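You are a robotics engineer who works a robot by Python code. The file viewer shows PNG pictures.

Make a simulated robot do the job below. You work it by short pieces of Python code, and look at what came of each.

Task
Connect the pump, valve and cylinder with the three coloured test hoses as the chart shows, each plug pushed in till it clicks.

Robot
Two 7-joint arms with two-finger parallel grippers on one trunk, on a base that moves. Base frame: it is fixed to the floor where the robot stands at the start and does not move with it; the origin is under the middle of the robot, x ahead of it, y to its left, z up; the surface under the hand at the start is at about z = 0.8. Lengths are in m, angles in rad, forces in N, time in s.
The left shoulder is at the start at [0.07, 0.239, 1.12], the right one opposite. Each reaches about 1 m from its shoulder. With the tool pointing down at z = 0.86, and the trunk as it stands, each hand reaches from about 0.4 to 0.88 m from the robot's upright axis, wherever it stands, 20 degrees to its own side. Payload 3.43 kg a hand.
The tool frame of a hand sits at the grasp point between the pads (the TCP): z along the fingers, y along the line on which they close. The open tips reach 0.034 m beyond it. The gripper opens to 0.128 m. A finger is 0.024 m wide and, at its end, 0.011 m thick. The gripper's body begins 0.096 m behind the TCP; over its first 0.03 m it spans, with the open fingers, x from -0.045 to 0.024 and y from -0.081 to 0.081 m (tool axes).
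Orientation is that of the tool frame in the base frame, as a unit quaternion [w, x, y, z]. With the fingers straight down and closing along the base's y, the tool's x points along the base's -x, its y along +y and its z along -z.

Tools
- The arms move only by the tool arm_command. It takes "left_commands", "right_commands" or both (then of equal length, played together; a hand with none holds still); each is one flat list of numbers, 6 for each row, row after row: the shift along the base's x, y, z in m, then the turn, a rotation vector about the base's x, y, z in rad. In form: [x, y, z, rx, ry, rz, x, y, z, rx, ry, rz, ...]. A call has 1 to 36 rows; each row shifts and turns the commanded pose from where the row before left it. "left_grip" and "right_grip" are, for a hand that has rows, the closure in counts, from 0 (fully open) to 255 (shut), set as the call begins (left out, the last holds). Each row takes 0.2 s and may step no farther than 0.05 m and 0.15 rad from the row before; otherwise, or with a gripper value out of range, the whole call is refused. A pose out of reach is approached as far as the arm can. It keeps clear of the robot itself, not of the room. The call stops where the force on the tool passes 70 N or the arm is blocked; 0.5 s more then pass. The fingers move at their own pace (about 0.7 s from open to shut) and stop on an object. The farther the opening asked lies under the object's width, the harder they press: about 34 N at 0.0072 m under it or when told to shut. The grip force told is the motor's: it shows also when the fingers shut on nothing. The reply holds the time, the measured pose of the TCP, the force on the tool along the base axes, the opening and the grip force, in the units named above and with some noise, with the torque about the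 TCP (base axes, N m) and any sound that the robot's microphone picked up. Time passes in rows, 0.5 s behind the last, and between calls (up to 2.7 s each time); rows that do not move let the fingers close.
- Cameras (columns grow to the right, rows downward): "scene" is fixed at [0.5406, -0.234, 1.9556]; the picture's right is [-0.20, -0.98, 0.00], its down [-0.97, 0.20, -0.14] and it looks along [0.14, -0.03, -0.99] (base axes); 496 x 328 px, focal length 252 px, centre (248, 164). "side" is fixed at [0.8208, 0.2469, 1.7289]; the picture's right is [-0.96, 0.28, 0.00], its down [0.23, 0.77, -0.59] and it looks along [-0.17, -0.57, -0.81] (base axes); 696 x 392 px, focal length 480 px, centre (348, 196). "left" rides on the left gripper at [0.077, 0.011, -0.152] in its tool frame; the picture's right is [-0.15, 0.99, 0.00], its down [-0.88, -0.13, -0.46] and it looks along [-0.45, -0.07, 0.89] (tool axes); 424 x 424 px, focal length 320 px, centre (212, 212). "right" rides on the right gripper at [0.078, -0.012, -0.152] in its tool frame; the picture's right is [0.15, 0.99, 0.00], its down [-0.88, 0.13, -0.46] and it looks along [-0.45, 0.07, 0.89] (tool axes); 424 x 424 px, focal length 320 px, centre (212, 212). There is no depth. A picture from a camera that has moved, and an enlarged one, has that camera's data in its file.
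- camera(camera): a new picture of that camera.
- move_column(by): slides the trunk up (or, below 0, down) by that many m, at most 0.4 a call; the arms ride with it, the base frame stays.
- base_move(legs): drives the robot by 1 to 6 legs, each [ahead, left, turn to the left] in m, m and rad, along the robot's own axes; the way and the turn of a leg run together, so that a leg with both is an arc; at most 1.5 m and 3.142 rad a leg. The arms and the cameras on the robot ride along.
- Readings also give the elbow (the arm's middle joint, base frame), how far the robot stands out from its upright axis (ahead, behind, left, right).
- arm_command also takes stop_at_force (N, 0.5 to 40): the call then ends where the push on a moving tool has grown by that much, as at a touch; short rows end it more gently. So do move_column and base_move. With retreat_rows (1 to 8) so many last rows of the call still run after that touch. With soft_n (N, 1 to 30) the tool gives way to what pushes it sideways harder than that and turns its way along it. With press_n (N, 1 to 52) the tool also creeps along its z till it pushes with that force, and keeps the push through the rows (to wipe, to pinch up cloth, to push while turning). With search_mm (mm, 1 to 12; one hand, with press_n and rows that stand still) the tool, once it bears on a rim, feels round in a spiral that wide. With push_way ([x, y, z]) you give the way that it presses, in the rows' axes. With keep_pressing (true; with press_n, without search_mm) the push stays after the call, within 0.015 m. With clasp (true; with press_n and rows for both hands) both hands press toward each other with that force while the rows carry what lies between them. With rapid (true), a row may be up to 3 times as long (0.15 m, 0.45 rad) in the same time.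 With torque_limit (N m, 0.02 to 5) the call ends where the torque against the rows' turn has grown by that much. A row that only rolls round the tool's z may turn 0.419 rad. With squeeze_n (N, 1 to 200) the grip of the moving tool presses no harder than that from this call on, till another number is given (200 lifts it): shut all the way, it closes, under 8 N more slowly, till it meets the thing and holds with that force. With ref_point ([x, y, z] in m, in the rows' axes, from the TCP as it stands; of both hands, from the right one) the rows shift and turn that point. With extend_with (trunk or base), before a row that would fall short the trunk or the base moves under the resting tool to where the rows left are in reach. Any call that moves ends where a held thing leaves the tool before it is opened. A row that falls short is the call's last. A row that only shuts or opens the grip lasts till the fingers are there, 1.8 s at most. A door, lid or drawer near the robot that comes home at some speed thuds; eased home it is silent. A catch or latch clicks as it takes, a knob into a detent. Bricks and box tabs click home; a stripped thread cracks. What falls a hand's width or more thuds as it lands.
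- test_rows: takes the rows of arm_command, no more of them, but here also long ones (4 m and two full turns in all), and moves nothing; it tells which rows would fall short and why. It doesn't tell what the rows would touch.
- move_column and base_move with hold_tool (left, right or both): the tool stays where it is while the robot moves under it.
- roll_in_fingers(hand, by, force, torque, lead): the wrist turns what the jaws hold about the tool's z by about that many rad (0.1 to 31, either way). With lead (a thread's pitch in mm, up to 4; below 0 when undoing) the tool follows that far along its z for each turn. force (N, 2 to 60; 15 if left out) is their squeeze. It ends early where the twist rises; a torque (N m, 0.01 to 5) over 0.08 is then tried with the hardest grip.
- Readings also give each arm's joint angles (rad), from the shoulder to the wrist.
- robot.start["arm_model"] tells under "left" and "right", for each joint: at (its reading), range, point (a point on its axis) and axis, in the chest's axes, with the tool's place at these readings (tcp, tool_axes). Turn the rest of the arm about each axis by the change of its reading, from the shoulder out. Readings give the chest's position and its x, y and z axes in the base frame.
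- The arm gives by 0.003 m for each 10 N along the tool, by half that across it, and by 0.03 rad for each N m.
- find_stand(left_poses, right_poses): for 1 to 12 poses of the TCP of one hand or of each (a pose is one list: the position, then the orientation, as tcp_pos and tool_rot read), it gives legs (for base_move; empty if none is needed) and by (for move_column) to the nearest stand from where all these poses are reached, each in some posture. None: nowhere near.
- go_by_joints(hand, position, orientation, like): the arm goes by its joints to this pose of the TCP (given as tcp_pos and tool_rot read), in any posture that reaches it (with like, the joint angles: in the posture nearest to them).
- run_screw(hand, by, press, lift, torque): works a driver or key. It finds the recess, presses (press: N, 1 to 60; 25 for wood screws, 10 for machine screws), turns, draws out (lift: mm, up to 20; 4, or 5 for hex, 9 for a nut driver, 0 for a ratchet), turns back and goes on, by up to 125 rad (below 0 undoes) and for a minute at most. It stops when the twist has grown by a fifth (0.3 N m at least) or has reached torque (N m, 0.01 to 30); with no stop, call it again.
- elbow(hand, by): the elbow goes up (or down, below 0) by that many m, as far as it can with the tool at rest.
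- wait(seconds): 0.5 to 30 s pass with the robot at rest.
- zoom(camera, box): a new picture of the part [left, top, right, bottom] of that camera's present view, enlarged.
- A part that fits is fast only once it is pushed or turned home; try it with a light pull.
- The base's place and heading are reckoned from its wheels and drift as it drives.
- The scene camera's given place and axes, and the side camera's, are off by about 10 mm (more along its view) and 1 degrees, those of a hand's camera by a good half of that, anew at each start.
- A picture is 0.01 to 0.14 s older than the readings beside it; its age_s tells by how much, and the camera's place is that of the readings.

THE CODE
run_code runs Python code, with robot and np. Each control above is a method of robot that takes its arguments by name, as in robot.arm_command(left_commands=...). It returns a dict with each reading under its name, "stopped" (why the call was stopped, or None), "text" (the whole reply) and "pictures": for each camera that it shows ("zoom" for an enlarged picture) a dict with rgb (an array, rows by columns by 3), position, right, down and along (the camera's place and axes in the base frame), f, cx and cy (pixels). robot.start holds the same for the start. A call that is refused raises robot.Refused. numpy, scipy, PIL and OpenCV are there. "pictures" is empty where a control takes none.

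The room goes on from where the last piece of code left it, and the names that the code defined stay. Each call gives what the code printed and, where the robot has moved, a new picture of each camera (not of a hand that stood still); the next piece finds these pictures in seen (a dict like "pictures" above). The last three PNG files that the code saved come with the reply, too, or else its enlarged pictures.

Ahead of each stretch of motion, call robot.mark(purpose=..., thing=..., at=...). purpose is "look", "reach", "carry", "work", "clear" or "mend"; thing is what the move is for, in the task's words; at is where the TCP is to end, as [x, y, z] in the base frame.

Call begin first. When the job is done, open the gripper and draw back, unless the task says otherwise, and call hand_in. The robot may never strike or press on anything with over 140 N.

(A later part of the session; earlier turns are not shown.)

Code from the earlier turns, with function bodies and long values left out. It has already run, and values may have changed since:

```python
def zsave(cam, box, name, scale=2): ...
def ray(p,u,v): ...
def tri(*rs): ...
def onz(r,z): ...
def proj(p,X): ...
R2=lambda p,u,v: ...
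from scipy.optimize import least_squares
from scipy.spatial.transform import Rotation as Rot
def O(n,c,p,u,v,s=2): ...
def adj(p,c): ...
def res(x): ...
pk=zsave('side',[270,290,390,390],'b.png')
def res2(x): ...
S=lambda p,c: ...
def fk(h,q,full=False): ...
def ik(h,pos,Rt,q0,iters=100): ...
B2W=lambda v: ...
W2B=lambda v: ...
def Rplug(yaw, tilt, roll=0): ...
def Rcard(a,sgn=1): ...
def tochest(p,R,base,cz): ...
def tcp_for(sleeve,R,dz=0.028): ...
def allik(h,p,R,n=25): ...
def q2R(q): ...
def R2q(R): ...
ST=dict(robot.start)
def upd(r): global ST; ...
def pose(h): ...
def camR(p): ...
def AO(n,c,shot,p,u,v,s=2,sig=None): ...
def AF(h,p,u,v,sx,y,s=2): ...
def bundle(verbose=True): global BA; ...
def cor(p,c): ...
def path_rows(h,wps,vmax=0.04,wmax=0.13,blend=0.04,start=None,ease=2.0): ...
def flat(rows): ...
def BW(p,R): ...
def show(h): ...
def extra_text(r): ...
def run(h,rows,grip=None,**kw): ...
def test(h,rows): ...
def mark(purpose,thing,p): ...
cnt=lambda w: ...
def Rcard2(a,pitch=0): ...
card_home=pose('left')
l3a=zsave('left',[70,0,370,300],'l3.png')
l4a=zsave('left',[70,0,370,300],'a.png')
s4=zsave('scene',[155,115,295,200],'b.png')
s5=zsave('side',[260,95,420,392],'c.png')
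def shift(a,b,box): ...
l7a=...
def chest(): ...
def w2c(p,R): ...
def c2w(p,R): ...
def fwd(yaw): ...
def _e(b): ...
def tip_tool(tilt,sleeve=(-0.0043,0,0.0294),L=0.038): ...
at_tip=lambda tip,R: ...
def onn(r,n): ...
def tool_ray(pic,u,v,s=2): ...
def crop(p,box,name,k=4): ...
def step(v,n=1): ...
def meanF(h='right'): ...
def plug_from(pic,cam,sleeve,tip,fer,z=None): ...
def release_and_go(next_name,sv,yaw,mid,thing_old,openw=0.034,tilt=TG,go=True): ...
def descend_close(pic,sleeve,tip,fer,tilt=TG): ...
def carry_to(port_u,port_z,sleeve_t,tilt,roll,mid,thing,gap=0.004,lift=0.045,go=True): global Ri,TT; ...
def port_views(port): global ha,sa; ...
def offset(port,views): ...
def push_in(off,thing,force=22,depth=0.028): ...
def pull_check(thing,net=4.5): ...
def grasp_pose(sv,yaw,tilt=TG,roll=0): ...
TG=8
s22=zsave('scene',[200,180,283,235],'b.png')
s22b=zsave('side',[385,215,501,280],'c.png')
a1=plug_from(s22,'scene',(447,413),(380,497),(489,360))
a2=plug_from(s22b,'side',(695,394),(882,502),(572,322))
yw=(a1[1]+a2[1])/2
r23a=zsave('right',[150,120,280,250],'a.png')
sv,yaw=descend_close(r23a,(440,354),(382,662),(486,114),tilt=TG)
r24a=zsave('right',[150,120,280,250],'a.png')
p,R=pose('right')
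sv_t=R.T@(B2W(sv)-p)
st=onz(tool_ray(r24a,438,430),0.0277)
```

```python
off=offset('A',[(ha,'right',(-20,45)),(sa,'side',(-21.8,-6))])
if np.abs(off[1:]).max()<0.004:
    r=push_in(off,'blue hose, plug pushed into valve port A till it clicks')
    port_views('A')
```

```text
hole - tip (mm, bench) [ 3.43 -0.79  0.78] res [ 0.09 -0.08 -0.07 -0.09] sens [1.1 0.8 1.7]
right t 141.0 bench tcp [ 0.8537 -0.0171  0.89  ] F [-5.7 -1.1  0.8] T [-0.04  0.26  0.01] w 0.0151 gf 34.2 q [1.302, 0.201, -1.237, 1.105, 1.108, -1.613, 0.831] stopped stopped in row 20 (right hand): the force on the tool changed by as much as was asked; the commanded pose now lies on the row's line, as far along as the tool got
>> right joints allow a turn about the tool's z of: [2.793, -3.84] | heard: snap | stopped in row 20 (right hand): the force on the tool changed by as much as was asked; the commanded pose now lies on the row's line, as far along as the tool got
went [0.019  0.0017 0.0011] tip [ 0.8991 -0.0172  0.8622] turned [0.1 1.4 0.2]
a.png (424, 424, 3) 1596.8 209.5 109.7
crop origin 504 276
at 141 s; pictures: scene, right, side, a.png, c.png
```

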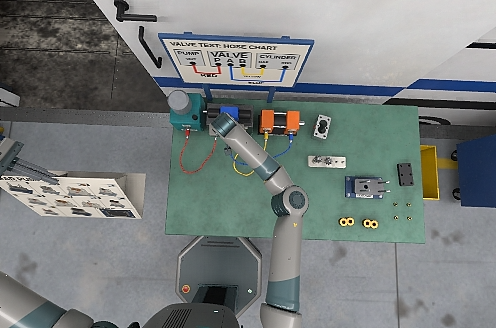

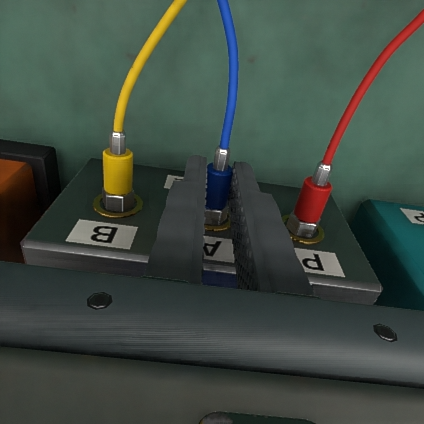

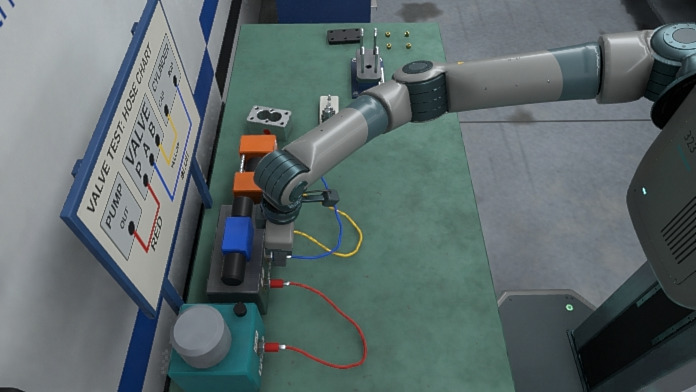

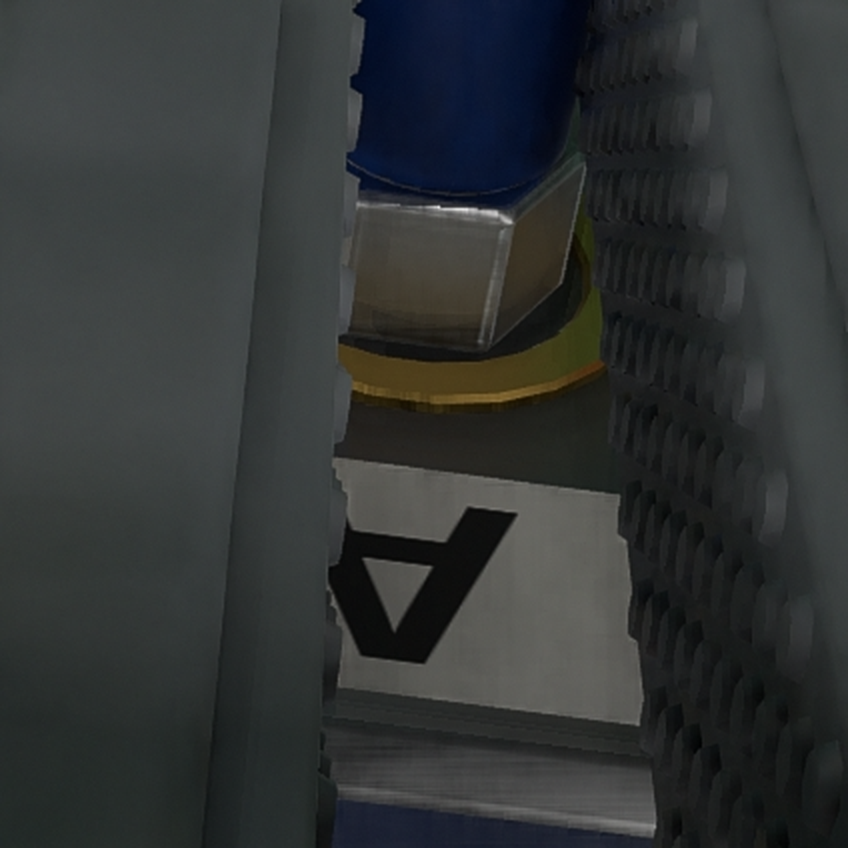

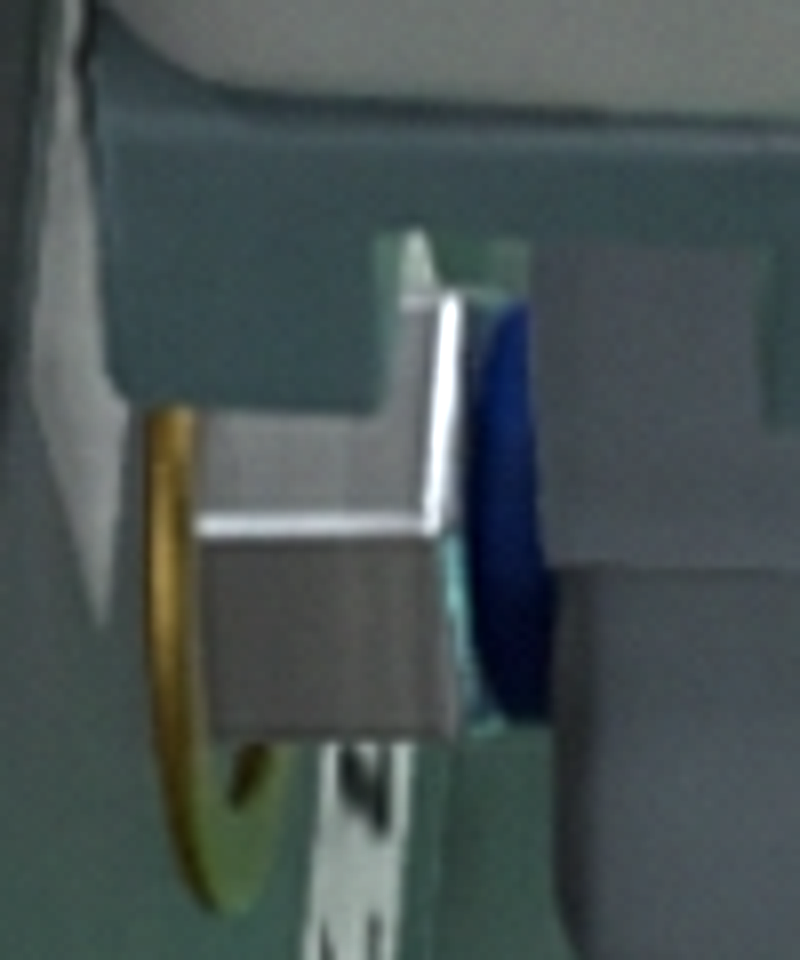

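```python
pull_check('blue hose, light pull on the plug in valve port A')
held=ST['stopped'] is not None and 'force' in ST['stopped']
p,R=pose('right'); pb_=W2B(p)
w=[(B2W(pb_+[-0.015,0,0.07]),R),BW([0.54,-0.46,1.06],Rplug(0,0,0))]
rows,ps=path_rows('right',w,vmax=0.042,blend=0.06)
rt=test('right',rows)
if held and 'every row' in rt['text']:
    mark('clear','blue hose, plug in valve port A',w[-1][0])
    run('right',np.zeros((1,6)),grip=cnt(0.034))
    run('right',rows[:4])
    run('right',rows[4:],grip=0)
t1=zsave('scene',[170,105,320,205],'a.png')
t2=zsave('side',[240,130,420,385],'b.png')
lc=zsave('left',[70,0,370,300],'c.png'); print('card',shift(l7a,lc,(45,238,75,260)),shift(l7a,lc,(172,125,192,150)))
```

```text
right t 143.2 bench tcp [ 0.853  -0.0182  0.8878] F [ 2.3  1.1 -3.1] T [0.04 0.   0.05] w 0.0151 gf 33.7 q [1.293, 0.218, -1.232, 1.148, 1.094, -1.599, 0.85] stopped stopped in row 9 (right hand): the force on the tool changed by as much as was asked; the commanded pose now lies on the row's line, as far along as the tool got
>> right joints allow a turn about the tool's z of: [2.793, -3.84] | stopped in row 9 (right hand): the force on the tool changed by as much as was asked; the commanded pose now lies on the row's line, as far along as the tool got
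tip moved [ 0.     -0.0008 -0.0011]
17 rows: every row is in reach
right t 144.0 bench tcp [ 0.8516 -0.0168  0.8892] F [ 0.4  0.6 -0.3] T [ 0.03 -0.03  0.02] w 0.0341 gf 0.1 q [1.293, 0.216, -1.232, 1.147, 1.094, -1.602, 0.852] stopped None
>> right joints allow a turn about the tool's z of: [2.793, -3.84]
right t 145.6 bench tcp [ 0.8085 -0.0596  0.9686] F [-0.2  0.1  0.2] T [ 0.   -0.01  0.04] w 0.0341 gf 0.0 q [1.342, 0.353, -1.154, 1.408, 1.183, -1.784, 0.942] stopped None
>> right joints allow a turn about the tool's z of: [2.094, -4.014]
right t 148.7 bench tcp [ 0.537  -0.461   1.0607] F [-0.1  0.4  0.1] T [-0.01  0.02  0.01] w 0.1277 gf 0.1 q [1.353, 1.433, -1.056, 2.012, 1.676, -1.855, 0.585] stopped None
>> right joints allow a turn about the tool's z of: [2.269, -3.491]
a.png (328, 496, 3) 825.1 257.8 193.5
b.png (392, 696, 3) 738.3 375.7 101.5
c.png (424, 424, 3) 452.4 200.7 299.6
card (0, 0, 0.998) (0, 0, 0.999)
at 149 s; pictures: scene, right, side, a.png, b.png, c.png
```

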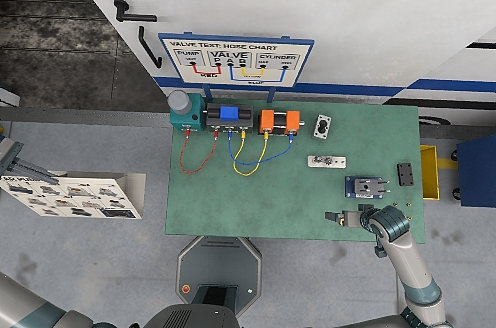

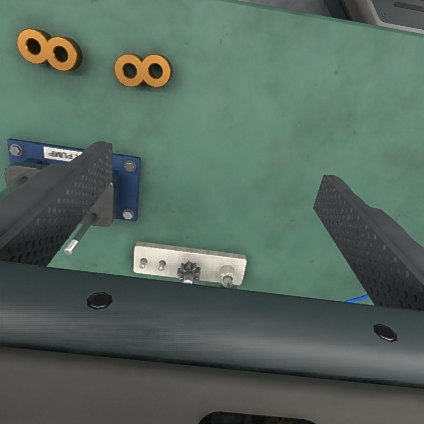

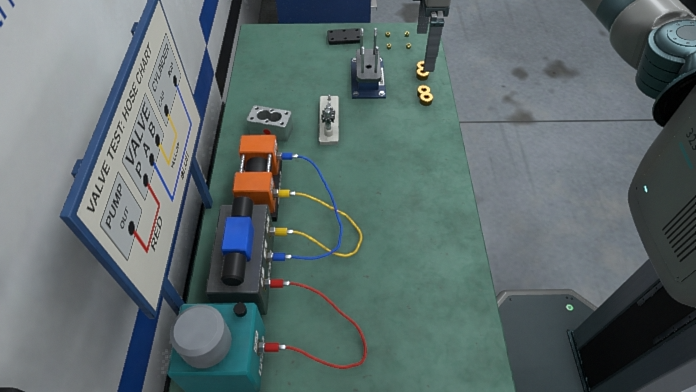

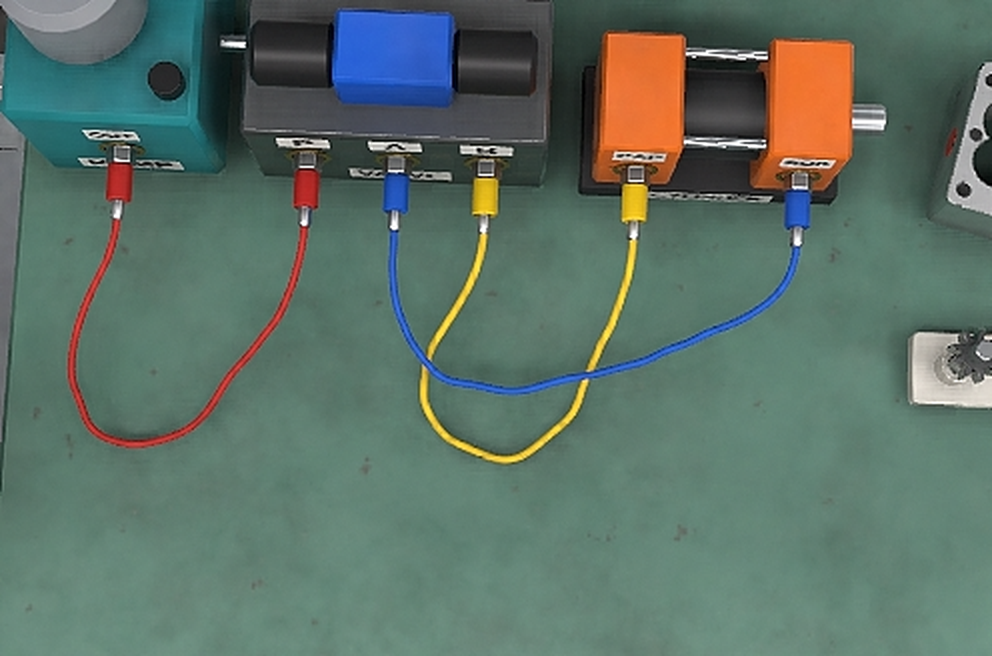

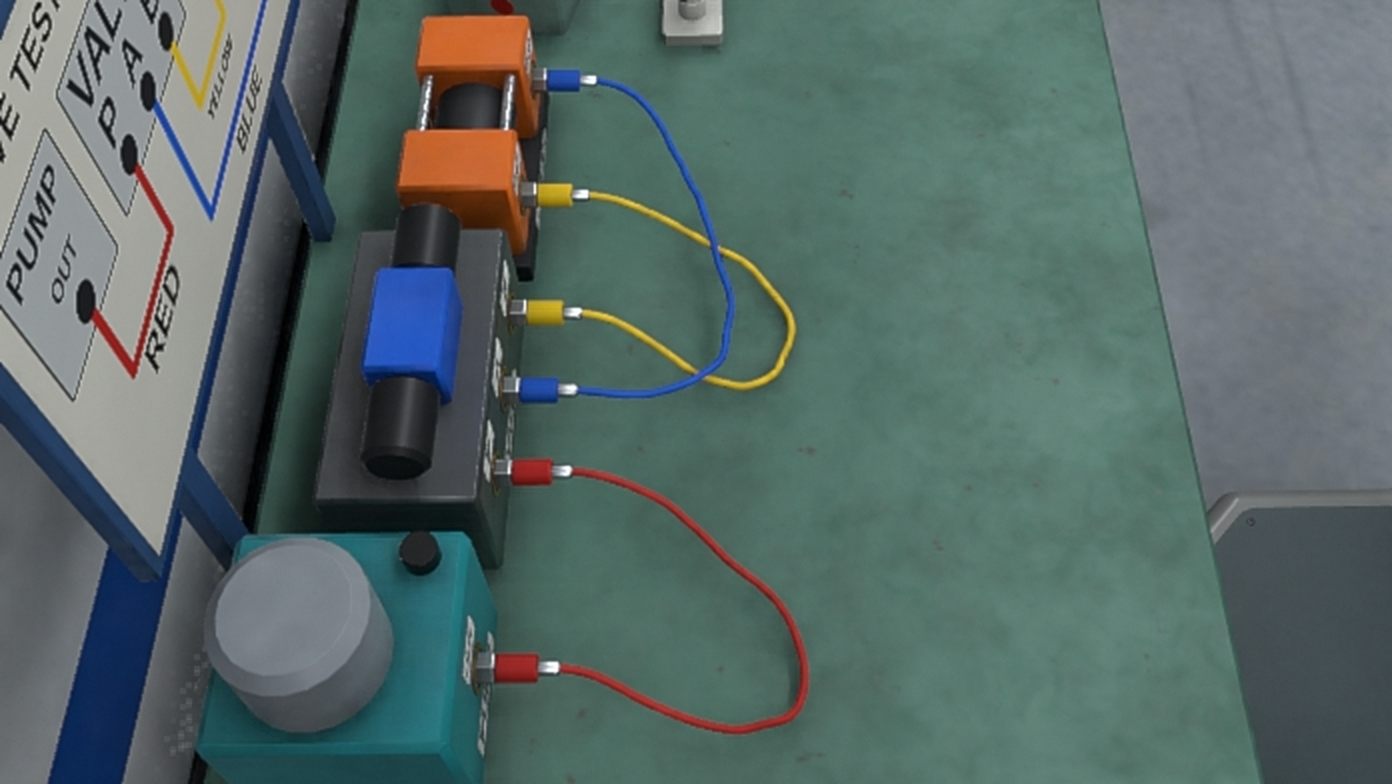

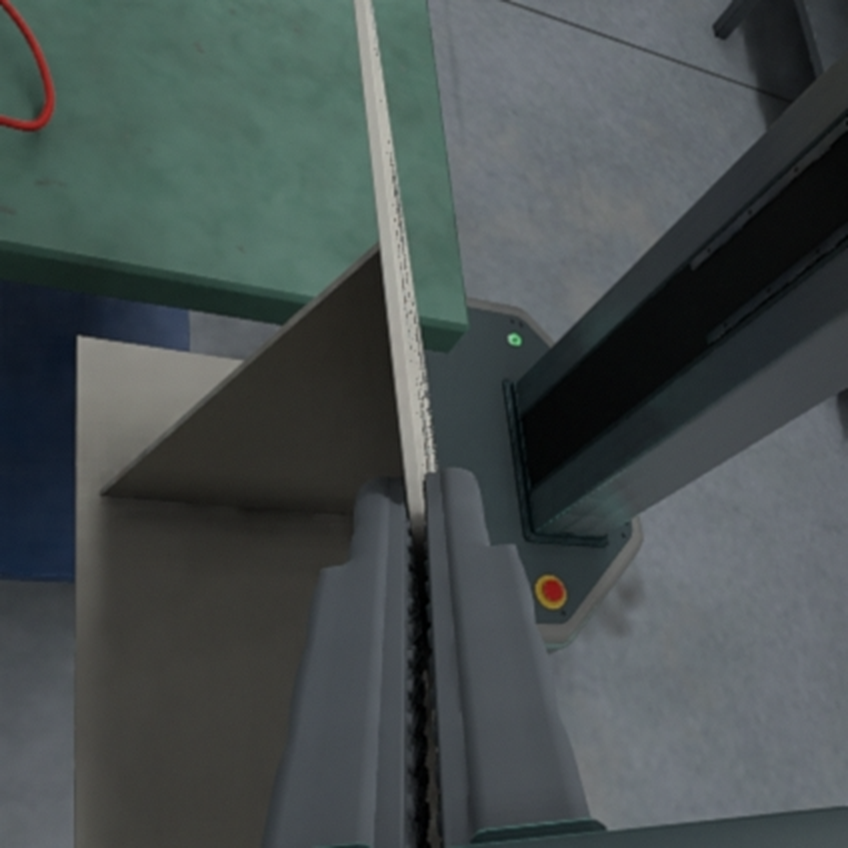

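```python
c1=cor(t1,'scene');c2=cor(t2,'side')
for nm,a,b in[('red apex',(135,445),(805,680)),('yel apex',(508,461),(792,330)),('blue apex',(515,392),(731,305)),('OUT fer',(117,219),(559,668)),('ROD fer',(797,247),(597,80))]:
    x,e=tri(R2(c1,*a),R2(c2,*b)); print(nm,W2B(x).round(4),e)
# card pose after the first lift
p4=B2W([0.7929,-0.0002,1.0758]); R4=q2R([-0.43,-0.622,0.654,-0.032]); ph,Rh=card_home
Xc={n:BA['X'][n] for n in['cTL','cTR','cBL','cBR']}
Xc['bbl']=onz(R2(cor(pk,'side'),333,681),0.803)
cl3=cor(l3a,'left'); Xc['bbr']=onz(R2(cl3,62,314),0.803); Xc['ribtip']=onz(R2(cl3,88,478),0.803)
for n in Xc: print(n,W2B(Xc[n]).round(4))
ob=[('cTL',s4,'scene',54,175),('cTR',s4,'scene',899,203),('cBL',s4,'scene',165,505),('cBR',s4,'scene',832,527),('cTR',s5,'side',611,43),('cBR',s5,'side',798,252),('bbl',s5,'side',557,740),('bbr',l4a,'left',79,337),('ribtip',l4a,'left',102,494)]
cen=np.mean([Xc[n] for n in['cBL','cBR','bbl','bbr']],0)
def f(x):
    Rr=Rot.from_rotvec(B2W(x[3:])).as_matrix(); r=[]
    for n,pic,c,u,v in ob:
        Xn=cen+B2W(x[:3])+Rr@(Xc[n]-cen); q=cor(pic,c); r+=list((proj(q,Xn)-[u/2,v/2])/q['f']*np.linalg.norm(Xn-q['position'])*1000)
    return r
s=least_squares(f,np.zeros(6)); print('shift',s.x[:3].round(4),'turn deg',np.degrees(s.x[3:]).round(2),np.round(s.fun,1))
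print('hand shift',W2B(p4-ph).round(4),'hand turn',np.degrees(W2B(Rot.from_matrix(R4@Rh.T).as_rotvec())).round(2))
Rr=Rot.from_rotvec(B2W(s.x[3:])).as_matrix()
Xt={n:R4.T@(cen+B2W(s.x[:3])+Rr@(Xc[n]-cen)-p4) for n in Xc}
p,R=pose('left')
for n in Xt: print('now',n,W2B(p+R@Xt[n]).round(4))
```

```text
red apex [0.6911 0.1588 0.7989] [0.0003 0.0003]
yel apex [ 0.6909 -0.1002  0.7941] [0. 0.]
blue apex [ 0.7353 -0.103   0.8253] [0.0001 0.0001]
OUT fer [0.8379 0.1686 0.8567] [0.0005 0.0005]
ROD fer [ 0.8371 -0.2883  0.859 ] [0.0003 0.0003]
cTL [0.8033 0.2039 1.0618]
cTR [ 0.8072 -0.218   1.0623]
cBL [0.6524 0.2023 0.8026]
cBR [ 0.6565 -0.2194  0.8028]
bbl [0.845  0.2059 0.803 ]
bbr [ 0.8466 -0.2192  0.803 ]
ribtip [ 0.8341 -0.1344  0.803 ]
shift [-0.0084  0.002   0.0097] turn deg [ 0.53 -0.61 -0.03] [-0.2 -0.8  0.5 -0.3  0.2  0.6  0.5 -0.4  0.2  0.1 -1.7  2.1  0.1  1.1
  0.5 -1.4  1.9 -0.6]
hand shift [-0.0021 -0.0006  0.0233] hand turn [-0.06 -0.13 -0.29]
now cTL [0.6283 0.7567 1.1121]
now cTR [0.6345 0.3348 1.1093]
now cBL [0.4797 0.7563 0.8516]
now cBR [0.4861 0.3347 0.8485]
now bbl [0.6723 0.7609 0.8537]
now bbr [0.6762 0.3359 0.8505]
now ribtip [0.6632 0.4206 0.851 ]
at 149 s; pictures: none, as the robot has not moved
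```

```python
Rset=Rr.T@R4
cen_t=np.mean([Xt[n] for n in['cBL','cBR','bbl','bbr']],0)
pset=cen+B2W([-0.172,0,0])-Rset@cen_t
print('set tcp',W2B(pset).round(4))
for n in Xt: print(n,W2B(pset+Rset@Xt[n]).round(4))
w=[(pset+B2W([-0.003,0.06,0.04]),Rset),(pset+B2W([0,0,0.02]),Rset),(pset+[0,0,0.004],Rset)]
rows,ps=path_rows('left',w,vmax=0.035,blend=0.04,ease=3)
print([round(float(min((p_+R_@Xt[n])[2] for n in['cBL','cBR','bbl','bbr'])),3) for p_,R_ in ps])
rt=test('left',rows)
if 'every row' in rt['text']:
    mark('carry','gear pump card, back onto the bench',pset)
    run('left',np.vstack([rows,np.zeros((2,6))])); print(meanF('left'))
    lc=zsave('left',[70,0,370,300],'c.png'); print('card',shift(l7a,lc,(45,238,75,260)),shift(l7a,lc,(172,125,192,150)))
```

```text
set tcp [6.3200e-01 3.0000e-04 1.0654e+00]
cTL [0.6313 0.2039 1.0618]
cTR [ 0.6352 -0.218   1.0623]
cBL [0.4804 0.2023 0.8026]
cBR [ 0.4845 -0.2194  0.8028]
bbl [0.673  0.2059 0.803 ]
bbr [ 0.6746 -0.2192  0.803 ]
ribtip [ 0.6621 -0.1344  0.803 ]
[0.849, 0.848, 0.848, 0.848, 0.848, 0.847, 0.847, 0.846, 0.846, 0.846, 0.845, 0.845, 0.844, 0.844, 0.844, 0.843, 0.841, 0.833, 0.825, 0.812, 0.807]
20 rows: every row is in reach
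left t 153.2 bench tcp [ 0.6328 -0.0029  1.0693] F [-0.4 -0.2 -3.1] T [-0.   -0.19  0.  ] w 0.0028 gf 34.2 q [1.756, 0.478, -1.801, 1.669, -0.576, 0.937, -0.546] stopped None
>> left joints allow a turn about the tool's z of: [2.793, -4.363]
[ 0.   0.1 -2.7]
c.png (424, 424, 3) 452.4 200.7 299.6
card (-1, -1, 0.978) (0, 0, 0.995)
at 153 s; pictures: scene, left, side, c.png
```

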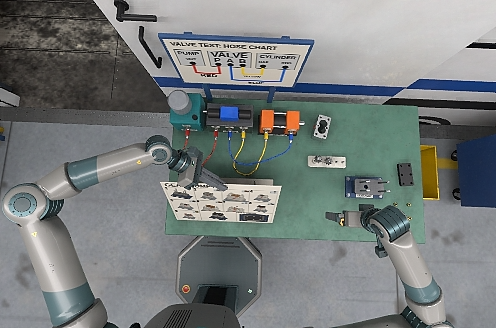

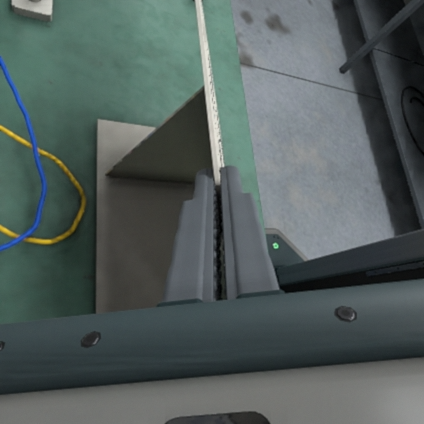

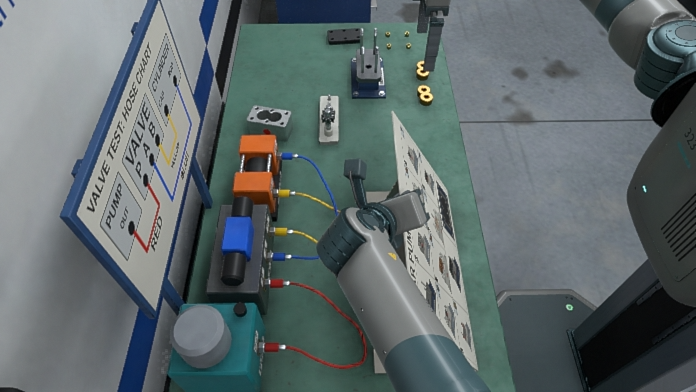

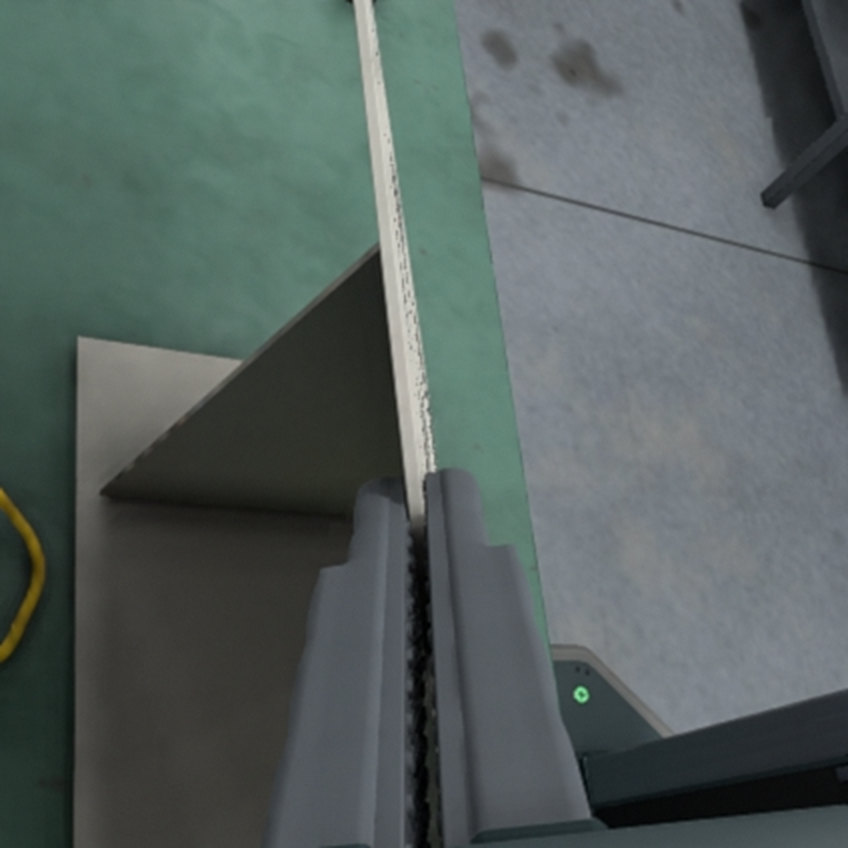

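```python
run('left',step([0,0,-0.001],9),stop_at_force=2.5)
```

```text
left t 155.2 bench tcp [ 0.6336 -0.0023  1.0666] F [ 0.4  0.6 -2.7] T [ 0.07 -0.11  0.02] w 0.0028 gf 34.7 q [1.747, 0.478, -1.801, 1.665, -0.578, 0.941, -0.55] stopped stopped in row 7 (left hand): the force on the tool changed by as much as was asked; the commanded pose now lies on the row's line, as far along as the tool got
>> left joints allow a turn about the tool's z of: [2.793, -4.363] | stopped in row 7 (left hand): the force on the tool changed by as much as was asked; the commanded pose now lies on the row's line, as far along as the tool got
at 155 s; pictures: scene, left, side
```

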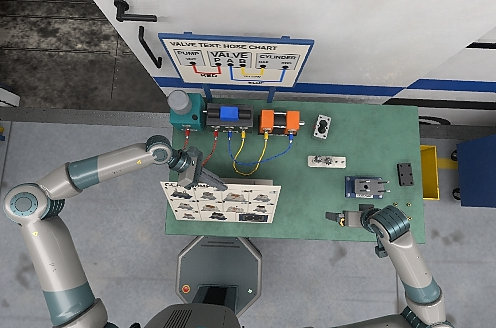

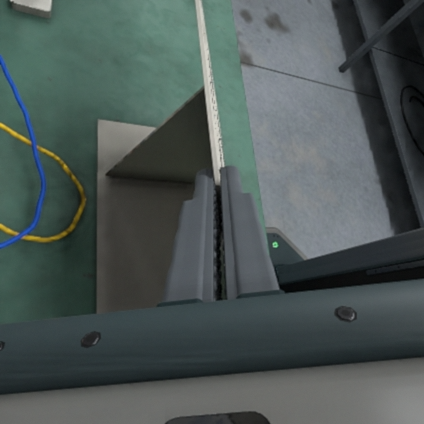

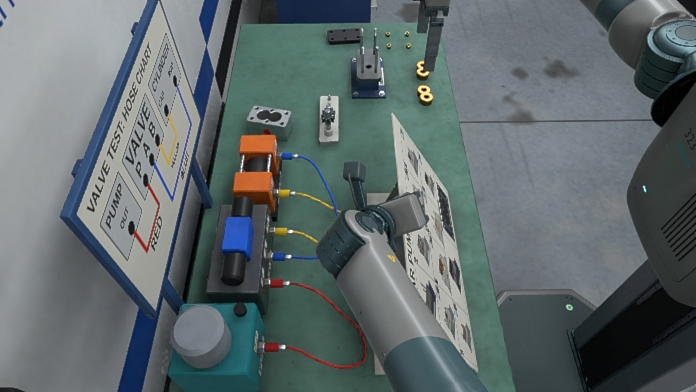

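```python
p,R=pose('left')
wl=[(p-0.085*R[:,2],R),BW([0.52,0.40,1.17],Rplug(75,5,0))]
rl,pl_=path_rows('left',wl,vmax=0.035,blend=0.04,ease=3)
Rp=Rplug(0,5,0)
wr=[BW([0.46,-0.17,0.96],Rplug(0,3,0)),BW([0.455,-0.01,0.875],Rp),BW([0.466,-0.01,0.848],Rp)]
rr,pr_=path_rows('right',wr,vmax=0.035,blend=0.05,ease=3)
N=max(len(rl),len(rr)); pad=lambda r,front=False: np.vstack([np.zeros((N-len(r),6)),r]) if front else np.vstack([r,np.zeros((N-len(r),6))])
print(len(rl),len(rr))
rt=robot.test_rows(left_commands=flat(pad(rl)),right_commands=flat(pad(rr,True))); print(rt['text'])
test('right',np.vstack([rr,step([0.04,0,0],4)]))
# clearance of the right hand from the card's face
face=lambda X_: 0.484+0.577*(X_[2]-0.803)-X_[0]
for p_,R_ in pr_[::2]:
    print(W2B(p_).round(3),[round(float(face(W2B(p_+R_@v))),3) for v in([-0.012,0,0.034],[-0.045,0,-0.096],[-0.068,0,-0.126])])
```

```text
17 19
right hand would fall short: row 10, 11, 12, 14 (row 10: joint 4 at its end (1 is at the shoulder); short by 0.033 m and 0.017 rad; another posture of the arm reaches the last pose; with extend_with the robot looks for a place from which the rows are in reach)
23 rows: right hand would fall short: row 10, 11, 12, 14 (row 10: joint 4 at its end (1 is at the shoulder); short by 0.033 m and 0.017 rad; the last pose is in reach with the trunk moved by -0.1 m; with extend_with the robot looks for a place from which the rows are in reach)
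[ 0.536 -0.461  1.06 ] [0.065, 0.106, 0.1]
[ 0.531 -0.441  1.054] [0.066, 0.108, 0.102]
[ 0.516 -0.385  1.034] [0.069, 0.113, 0.108]
[ 0.5   -0.325  1.013] [0.073, 0.118, 0.113]
[ 0.485 -0.264  0.993] [0.076, 0.123, 0.119]
[ 0.469 -0.204  0.972] [0.079, 0.128, 0.124]
[ 0.46  -0.144  0.946] [0.074, 0.124, 0.121]
[ 0.457 -0.086  0.915] [0.058, 0.11, 0.108]
[ 0.456 -0.028  0.884] [0.042, 0.096, 0.094]
[ 0.464 -0.01   0.853] [0.015, 0.07, 0.068]
at 155 s; pictures: scene, side
```

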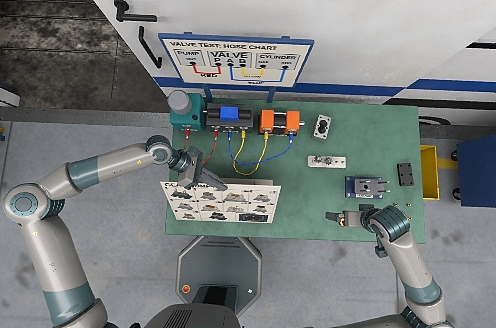

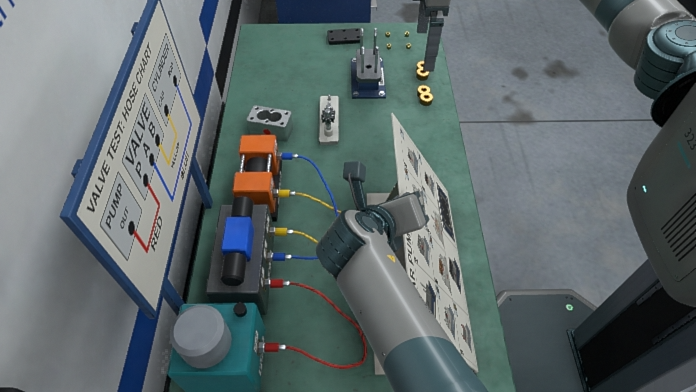

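```python
Rp=Rplug(0,2,0)
wr=[BW([0.495,-0.19,0.95],Rplug(0,-5,0)),BW([0.472,-0.03,0.875],Rplug(0,-1,0)),BW([0.468,-0.01,0.848],Rp)]
rr,pr_=path_rows('right',wr,vmax=0.035,blend=0.05,ease=3)
N=max(len(rl),len(rr))
rt=robot.test_rows(left_commands=flat(pad(rl)),right_commands=flat(pad(rr,True))); print(rt['text'])
test('right',np.vstack([rr,step([0.04,0,0],4)]))
cl=[[float(face(W2B(p_+R_@v))) for v in([-0.012,0,0.034],[-0.045,0,-0.096],[-0.068,0,-0.126])] for p_,R_ in pr_]
print(np.round(cl,3)[::2]); 
if 'short' not in rt['text'] and np.min(cl)>0.008:
    mark('clear','gear pump card, set down on the bench',wl[-1][0])
    run('left',np.zeros((1,6)),grip=cnt(0.04))
    mark('reach','gear pump card, its foot, to slide it back to its place',wr[-1][0])
    r=upd(robot.arm_command(left_commands=flat(pad(rl)),right_commands=flat(pad(rr,True)))); show('left'); show('right'); extra_text(r)
```

```text
every row is in reach
22 rows: right hand would fall short: row 21, 22 (row 21: the arm would meet the other arm; short by 0.018 m and 0.0 rad; the last pose is in reach with the trunk moved by -0.1 m; with extend_with the robot looks for a place from which the rows are in reach)
[[0.065 0.106 0.1  ]
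 [0.064 0.104 0.098]
 [0.059 0.097 0.09 ]
 [0.055 0.089 0.082]
 [0.05  0.082 0.073]
 [0.045 0.075 0.066]
 [0.037 0.07  0.061]
 [0.029 0.065 0.058]
 [0.018 0.06  0.054]
 [0.009 0.057 0.052]]
left t 155.8 bench tcp [ 0.6337 -0.0026  1.0669] F [ 0.6 -0.9 -0.7] T [-0.02 -0.01  0.02] w 0.0395 gf 0.1 q [1.747, 0.478, -1.801, 1.663, -0.578, 0.942, -0.55] stopped None
>> left joints allow a turn about the tool's z of: [2.793, -4.363]
left t 160.7 bench tcp [0.52   0.4014 1.168 ] F [0.1 0.9 0.6] T [-0.02  0.    0.01] w 0.0395 gf 0.0 q [2.351, 1.107, -1.888, 2.19, -1.134, 1.749, -0.78] stopped None
right t 160.7 bench tcp [ 0.4683 -0.0086  0.8475] F [0.4 0.3 0. ] T [ 0.03 -0.   -0.01] w 0.1277 gf 0.1 q [1.154, 0.417, -1.524, 2.342, 1.171, -1.759, 1.876] stopped None
>> left joints allow a turn about the tool's z of: [2.269, -3.84] | right joints allow a turn about the tool's z of: [1.222, -5.411]
at 161 s; pictures: scene, right, left, side
```

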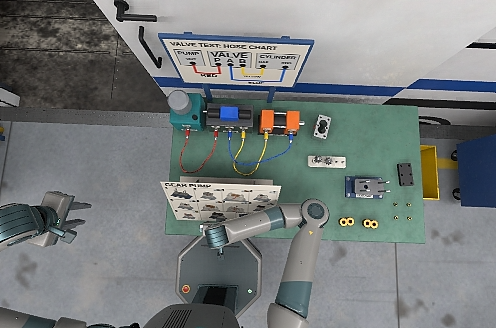

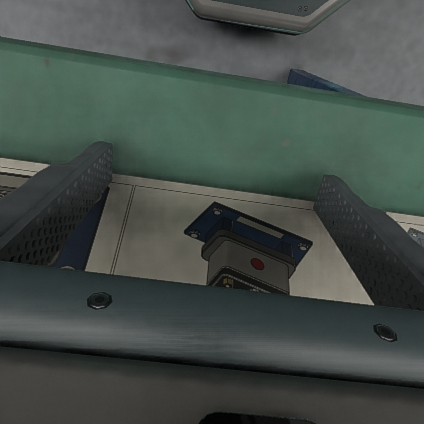

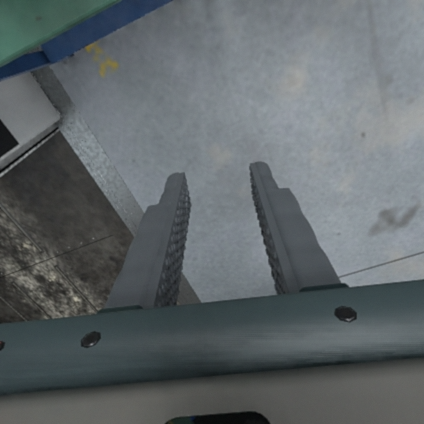

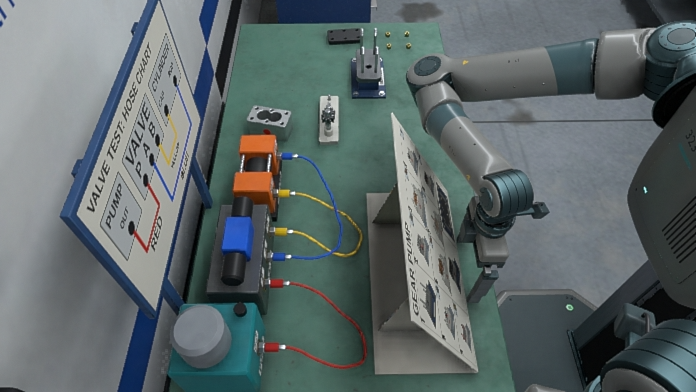

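```python
rows=step([0.005,0,0],18)
rt=test('right',np.vstack([rows,step([0.02,0,0],4)]))
if 'every row' in rt['text']:
    mark('work','gear pump card, slid back to its place',B2W([0.62,-0.009,0.848]))
    run('right',rows,stop_at_force=8)
    t3=zsave('side',[240,130,460,385],'b.png')
```

```text
22 rows: every row is in reach
right t 164.8 bench tcp [ 0.5561 -0.0075  0.8481] F [-1.5 -0.1  1.7] T [-0.01  0.06  0.02] w 0.1277 gf 0.1 q [1.201, 0.44, -1.475, 2.103, 1.211, -1.689, 1.625] stopped None
>> right joints allow a turn about the tool's z of: [1.396, -4.712]
b.png (392, 696, 3) 738.3 344.9 101.5
at 165 s; pictures: scene, right, side, b.png
```

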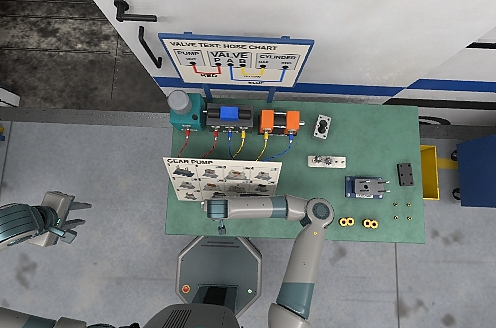

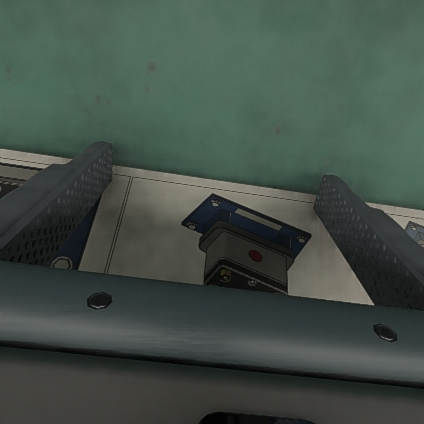

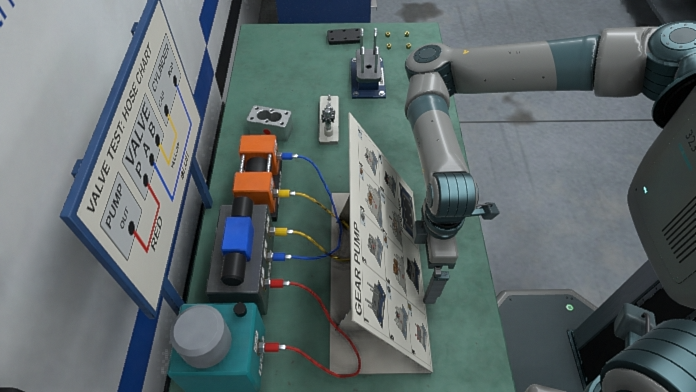

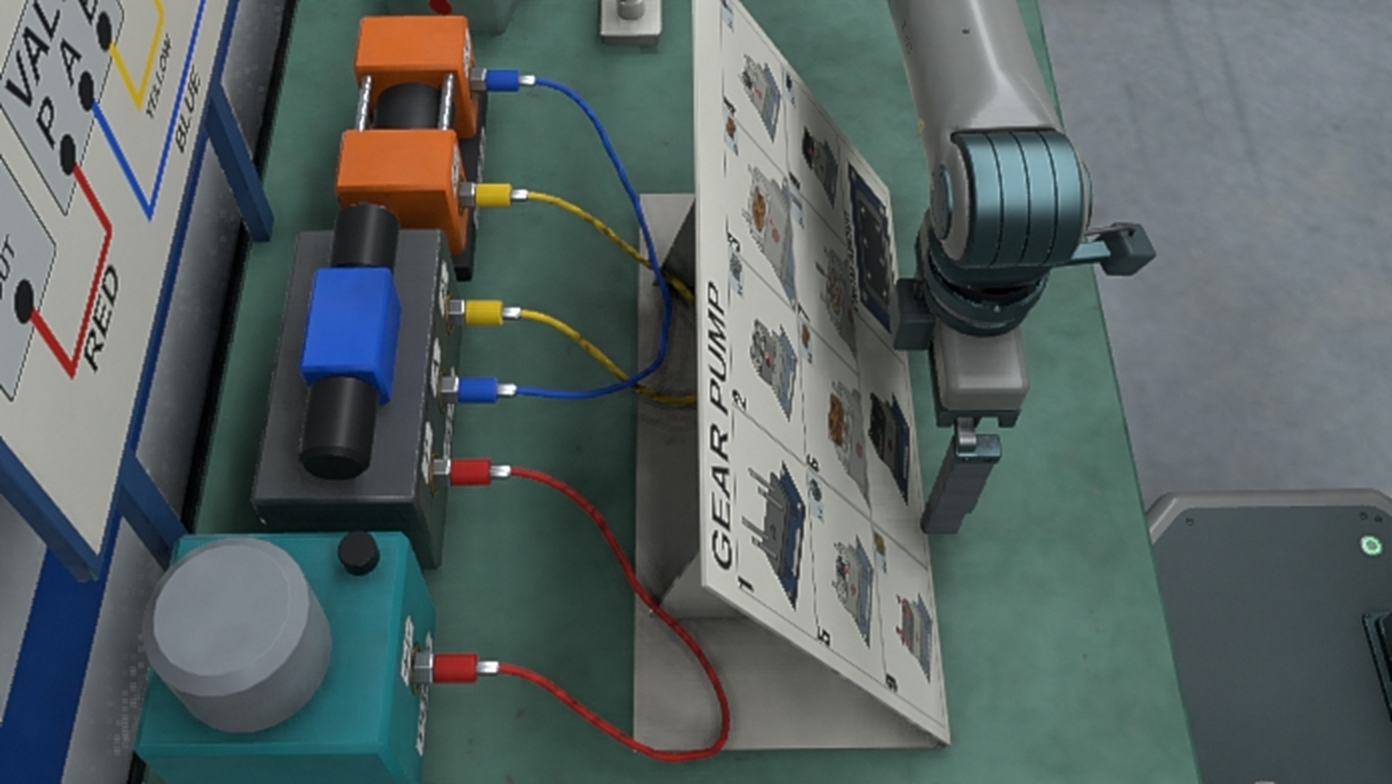

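```python
c=cor(t3,'side')
for n,uv in[('cTL',(703,587)),('cBL',(948,744)),('bbl',(635,747)),('cBR',(889,191)),('bbr',(640,194))]:
    print(n,(W2B(onz(R2(c,*uv),Xc[n][2]))-W2B(Xc[n])).round(4))
```

```text
cTL [-0.0852 -0.0024 -0.    ]
cBL [-0.0848 -0.0013 -0.    ]
bbl [-0.0866 -0.0059  0.    ]
cBR [-0.0923  0.0005  0.    ]
bbr [-0.0889  0.0002  0.    ]
at 165 s; pictures: none, as the robot has not moved
```

```python
run('right',np.vstack([step([0.005,0,0],11),step([0.0035,0,0],2)]),stop_at_force=6)
t4=zsave('side',[240,130,460,385],'b.png')
t5=zsave('scene',[155,105,315,211],'a.png')
```

```text
right t 167.9 bench tcp [ 0.6185 -0.0089  0.8484] F [-3.7  0.2  1.8] T [-0.03  0.07 -0.02] w 0.1277 gf 0.0 q [1.234, 0.428, -1.463, 1.918, 1.234, -1.642, 1.463] stopped None
>> right joints allow a turn about the tool's z of: [1.745, -4.538]
b.png (392, 696, 3) 738.3 344.9 101.5
a.png (328, 496, 3) 778.4 288.2 182.6
at 168 s; pictures: scene, right, side, b.png, a.png
```

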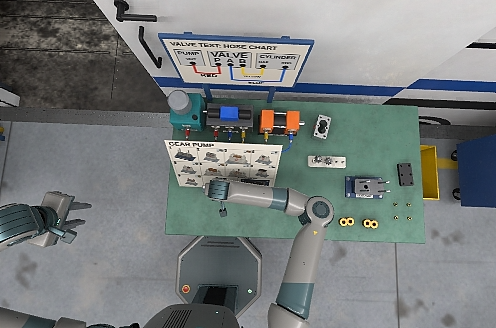

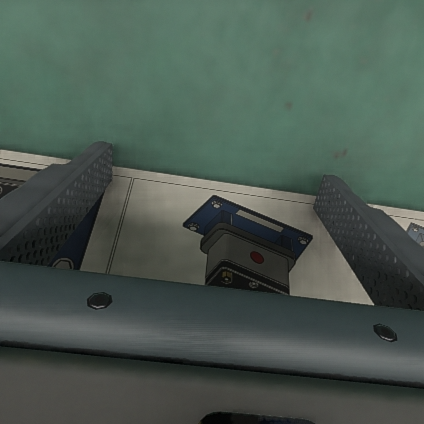

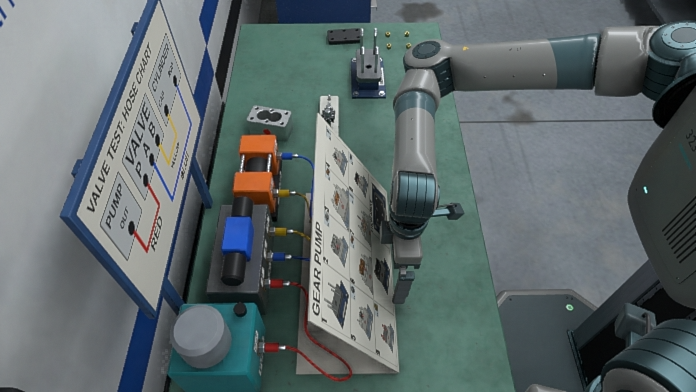

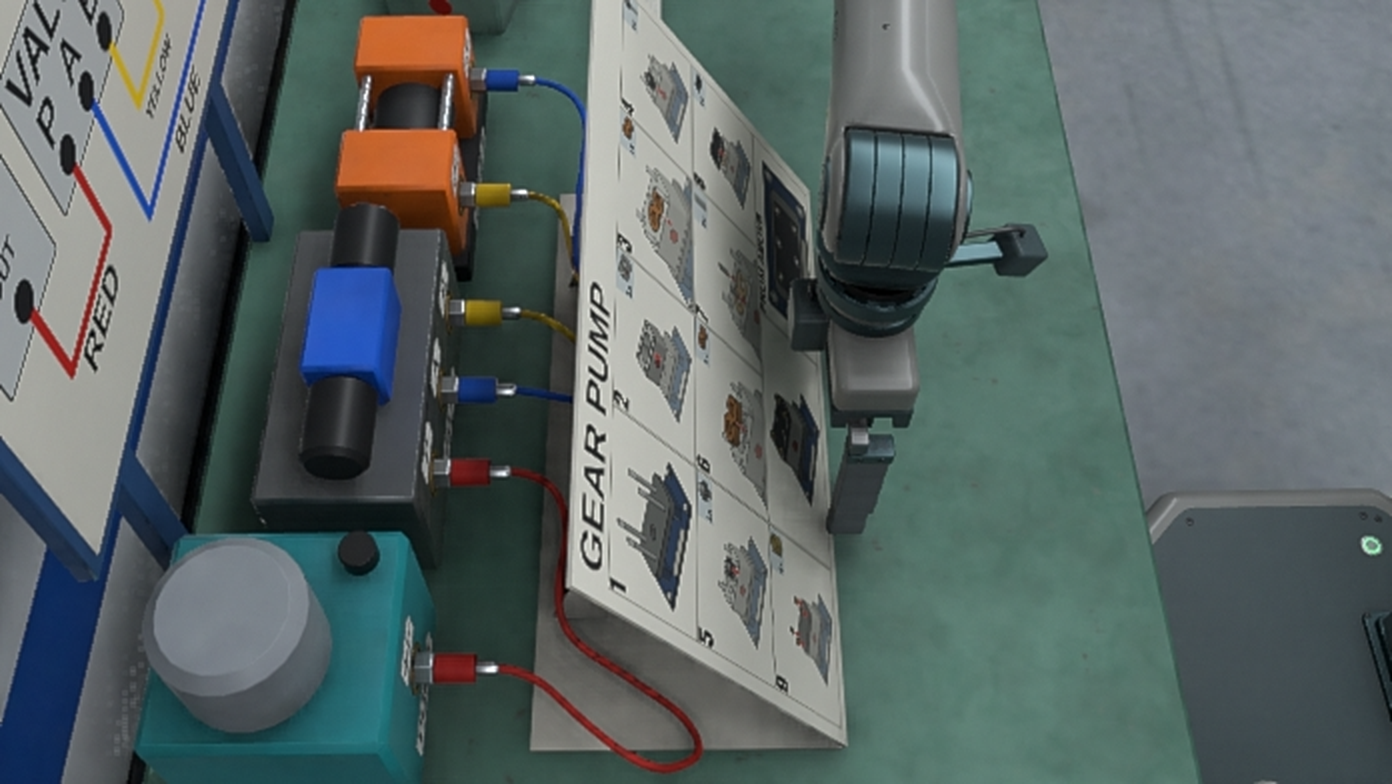

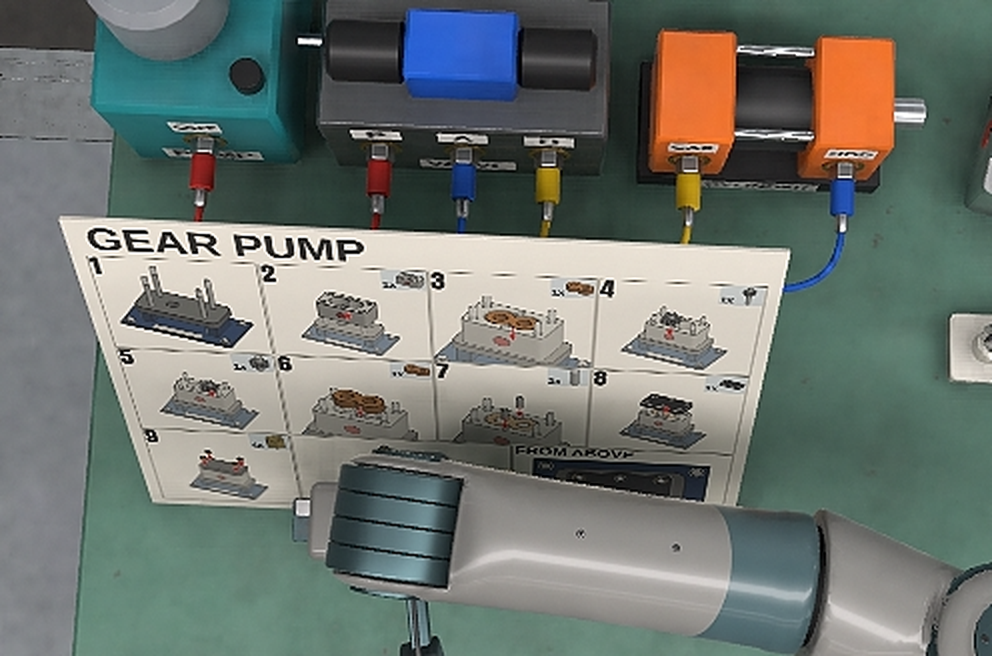

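```python
p,R=pose('right')
mark('clear','gear pump card, back in its place',B2W([0.52,-0.42,1.04]))
rows,_=path_rows('right',[(p+B2W([-0.04,0,0.012]),R)],vmax=0.015)
run('right',rows)
t6=zsave('side',[240,130,460,385],'b.png')
t7=zsave('scene',[155,105,315,211],'a.png')
c=cor(t4,'side')
for n,uv in[('cTL',(568,589)),('cBL',(847,745)),('bbl',(531,749)),('cBR',(810,192)),('bbr',(561,195))]:
    print('before',n,(W2B(onz(R2(c,*uv),Xc[n][2]))-W2B(Xc[n])).round(4))
print(shift(t4,t6,(380,340,430,380)),shift(t5,t7,(25,100,110,135)),shift(t5,t7,(340,118,400,150)))
```

```text
right t 169.4 bench tcp [ 0.5812 -0.0081  0.8615] F [-0.5 -0.4  0.4] T [0.   0.   0.03] w 0.1277 gf 0.0 q [1.229, 0.438, -1.457, 2.049, 1.237, -1.684, 1.574] stopped None
>> right joints allow a turn about the tool's z of: [1.571, -4.712]
b.png (392, 696, 3) 738.3 344.9 101.5
a.png (328, 496, 3) 778.4 288.2 182.6
before cTL [-0.022  -0.0025 -0.    ]
before cBL [-0.0231 -0.0016 -0.    ]
before bbl [-0.0232 -0.0056  0.    ]
before cBR [-0.0309  0.0005  0.    ]
before bbr [-0.0275  0.0002  0.    ]
(7, 0, 0.961) (2, 8, 0.742) (2, 18, 0.914)
at 169 s; pictures: scene, right, side, b.png, a.png
```

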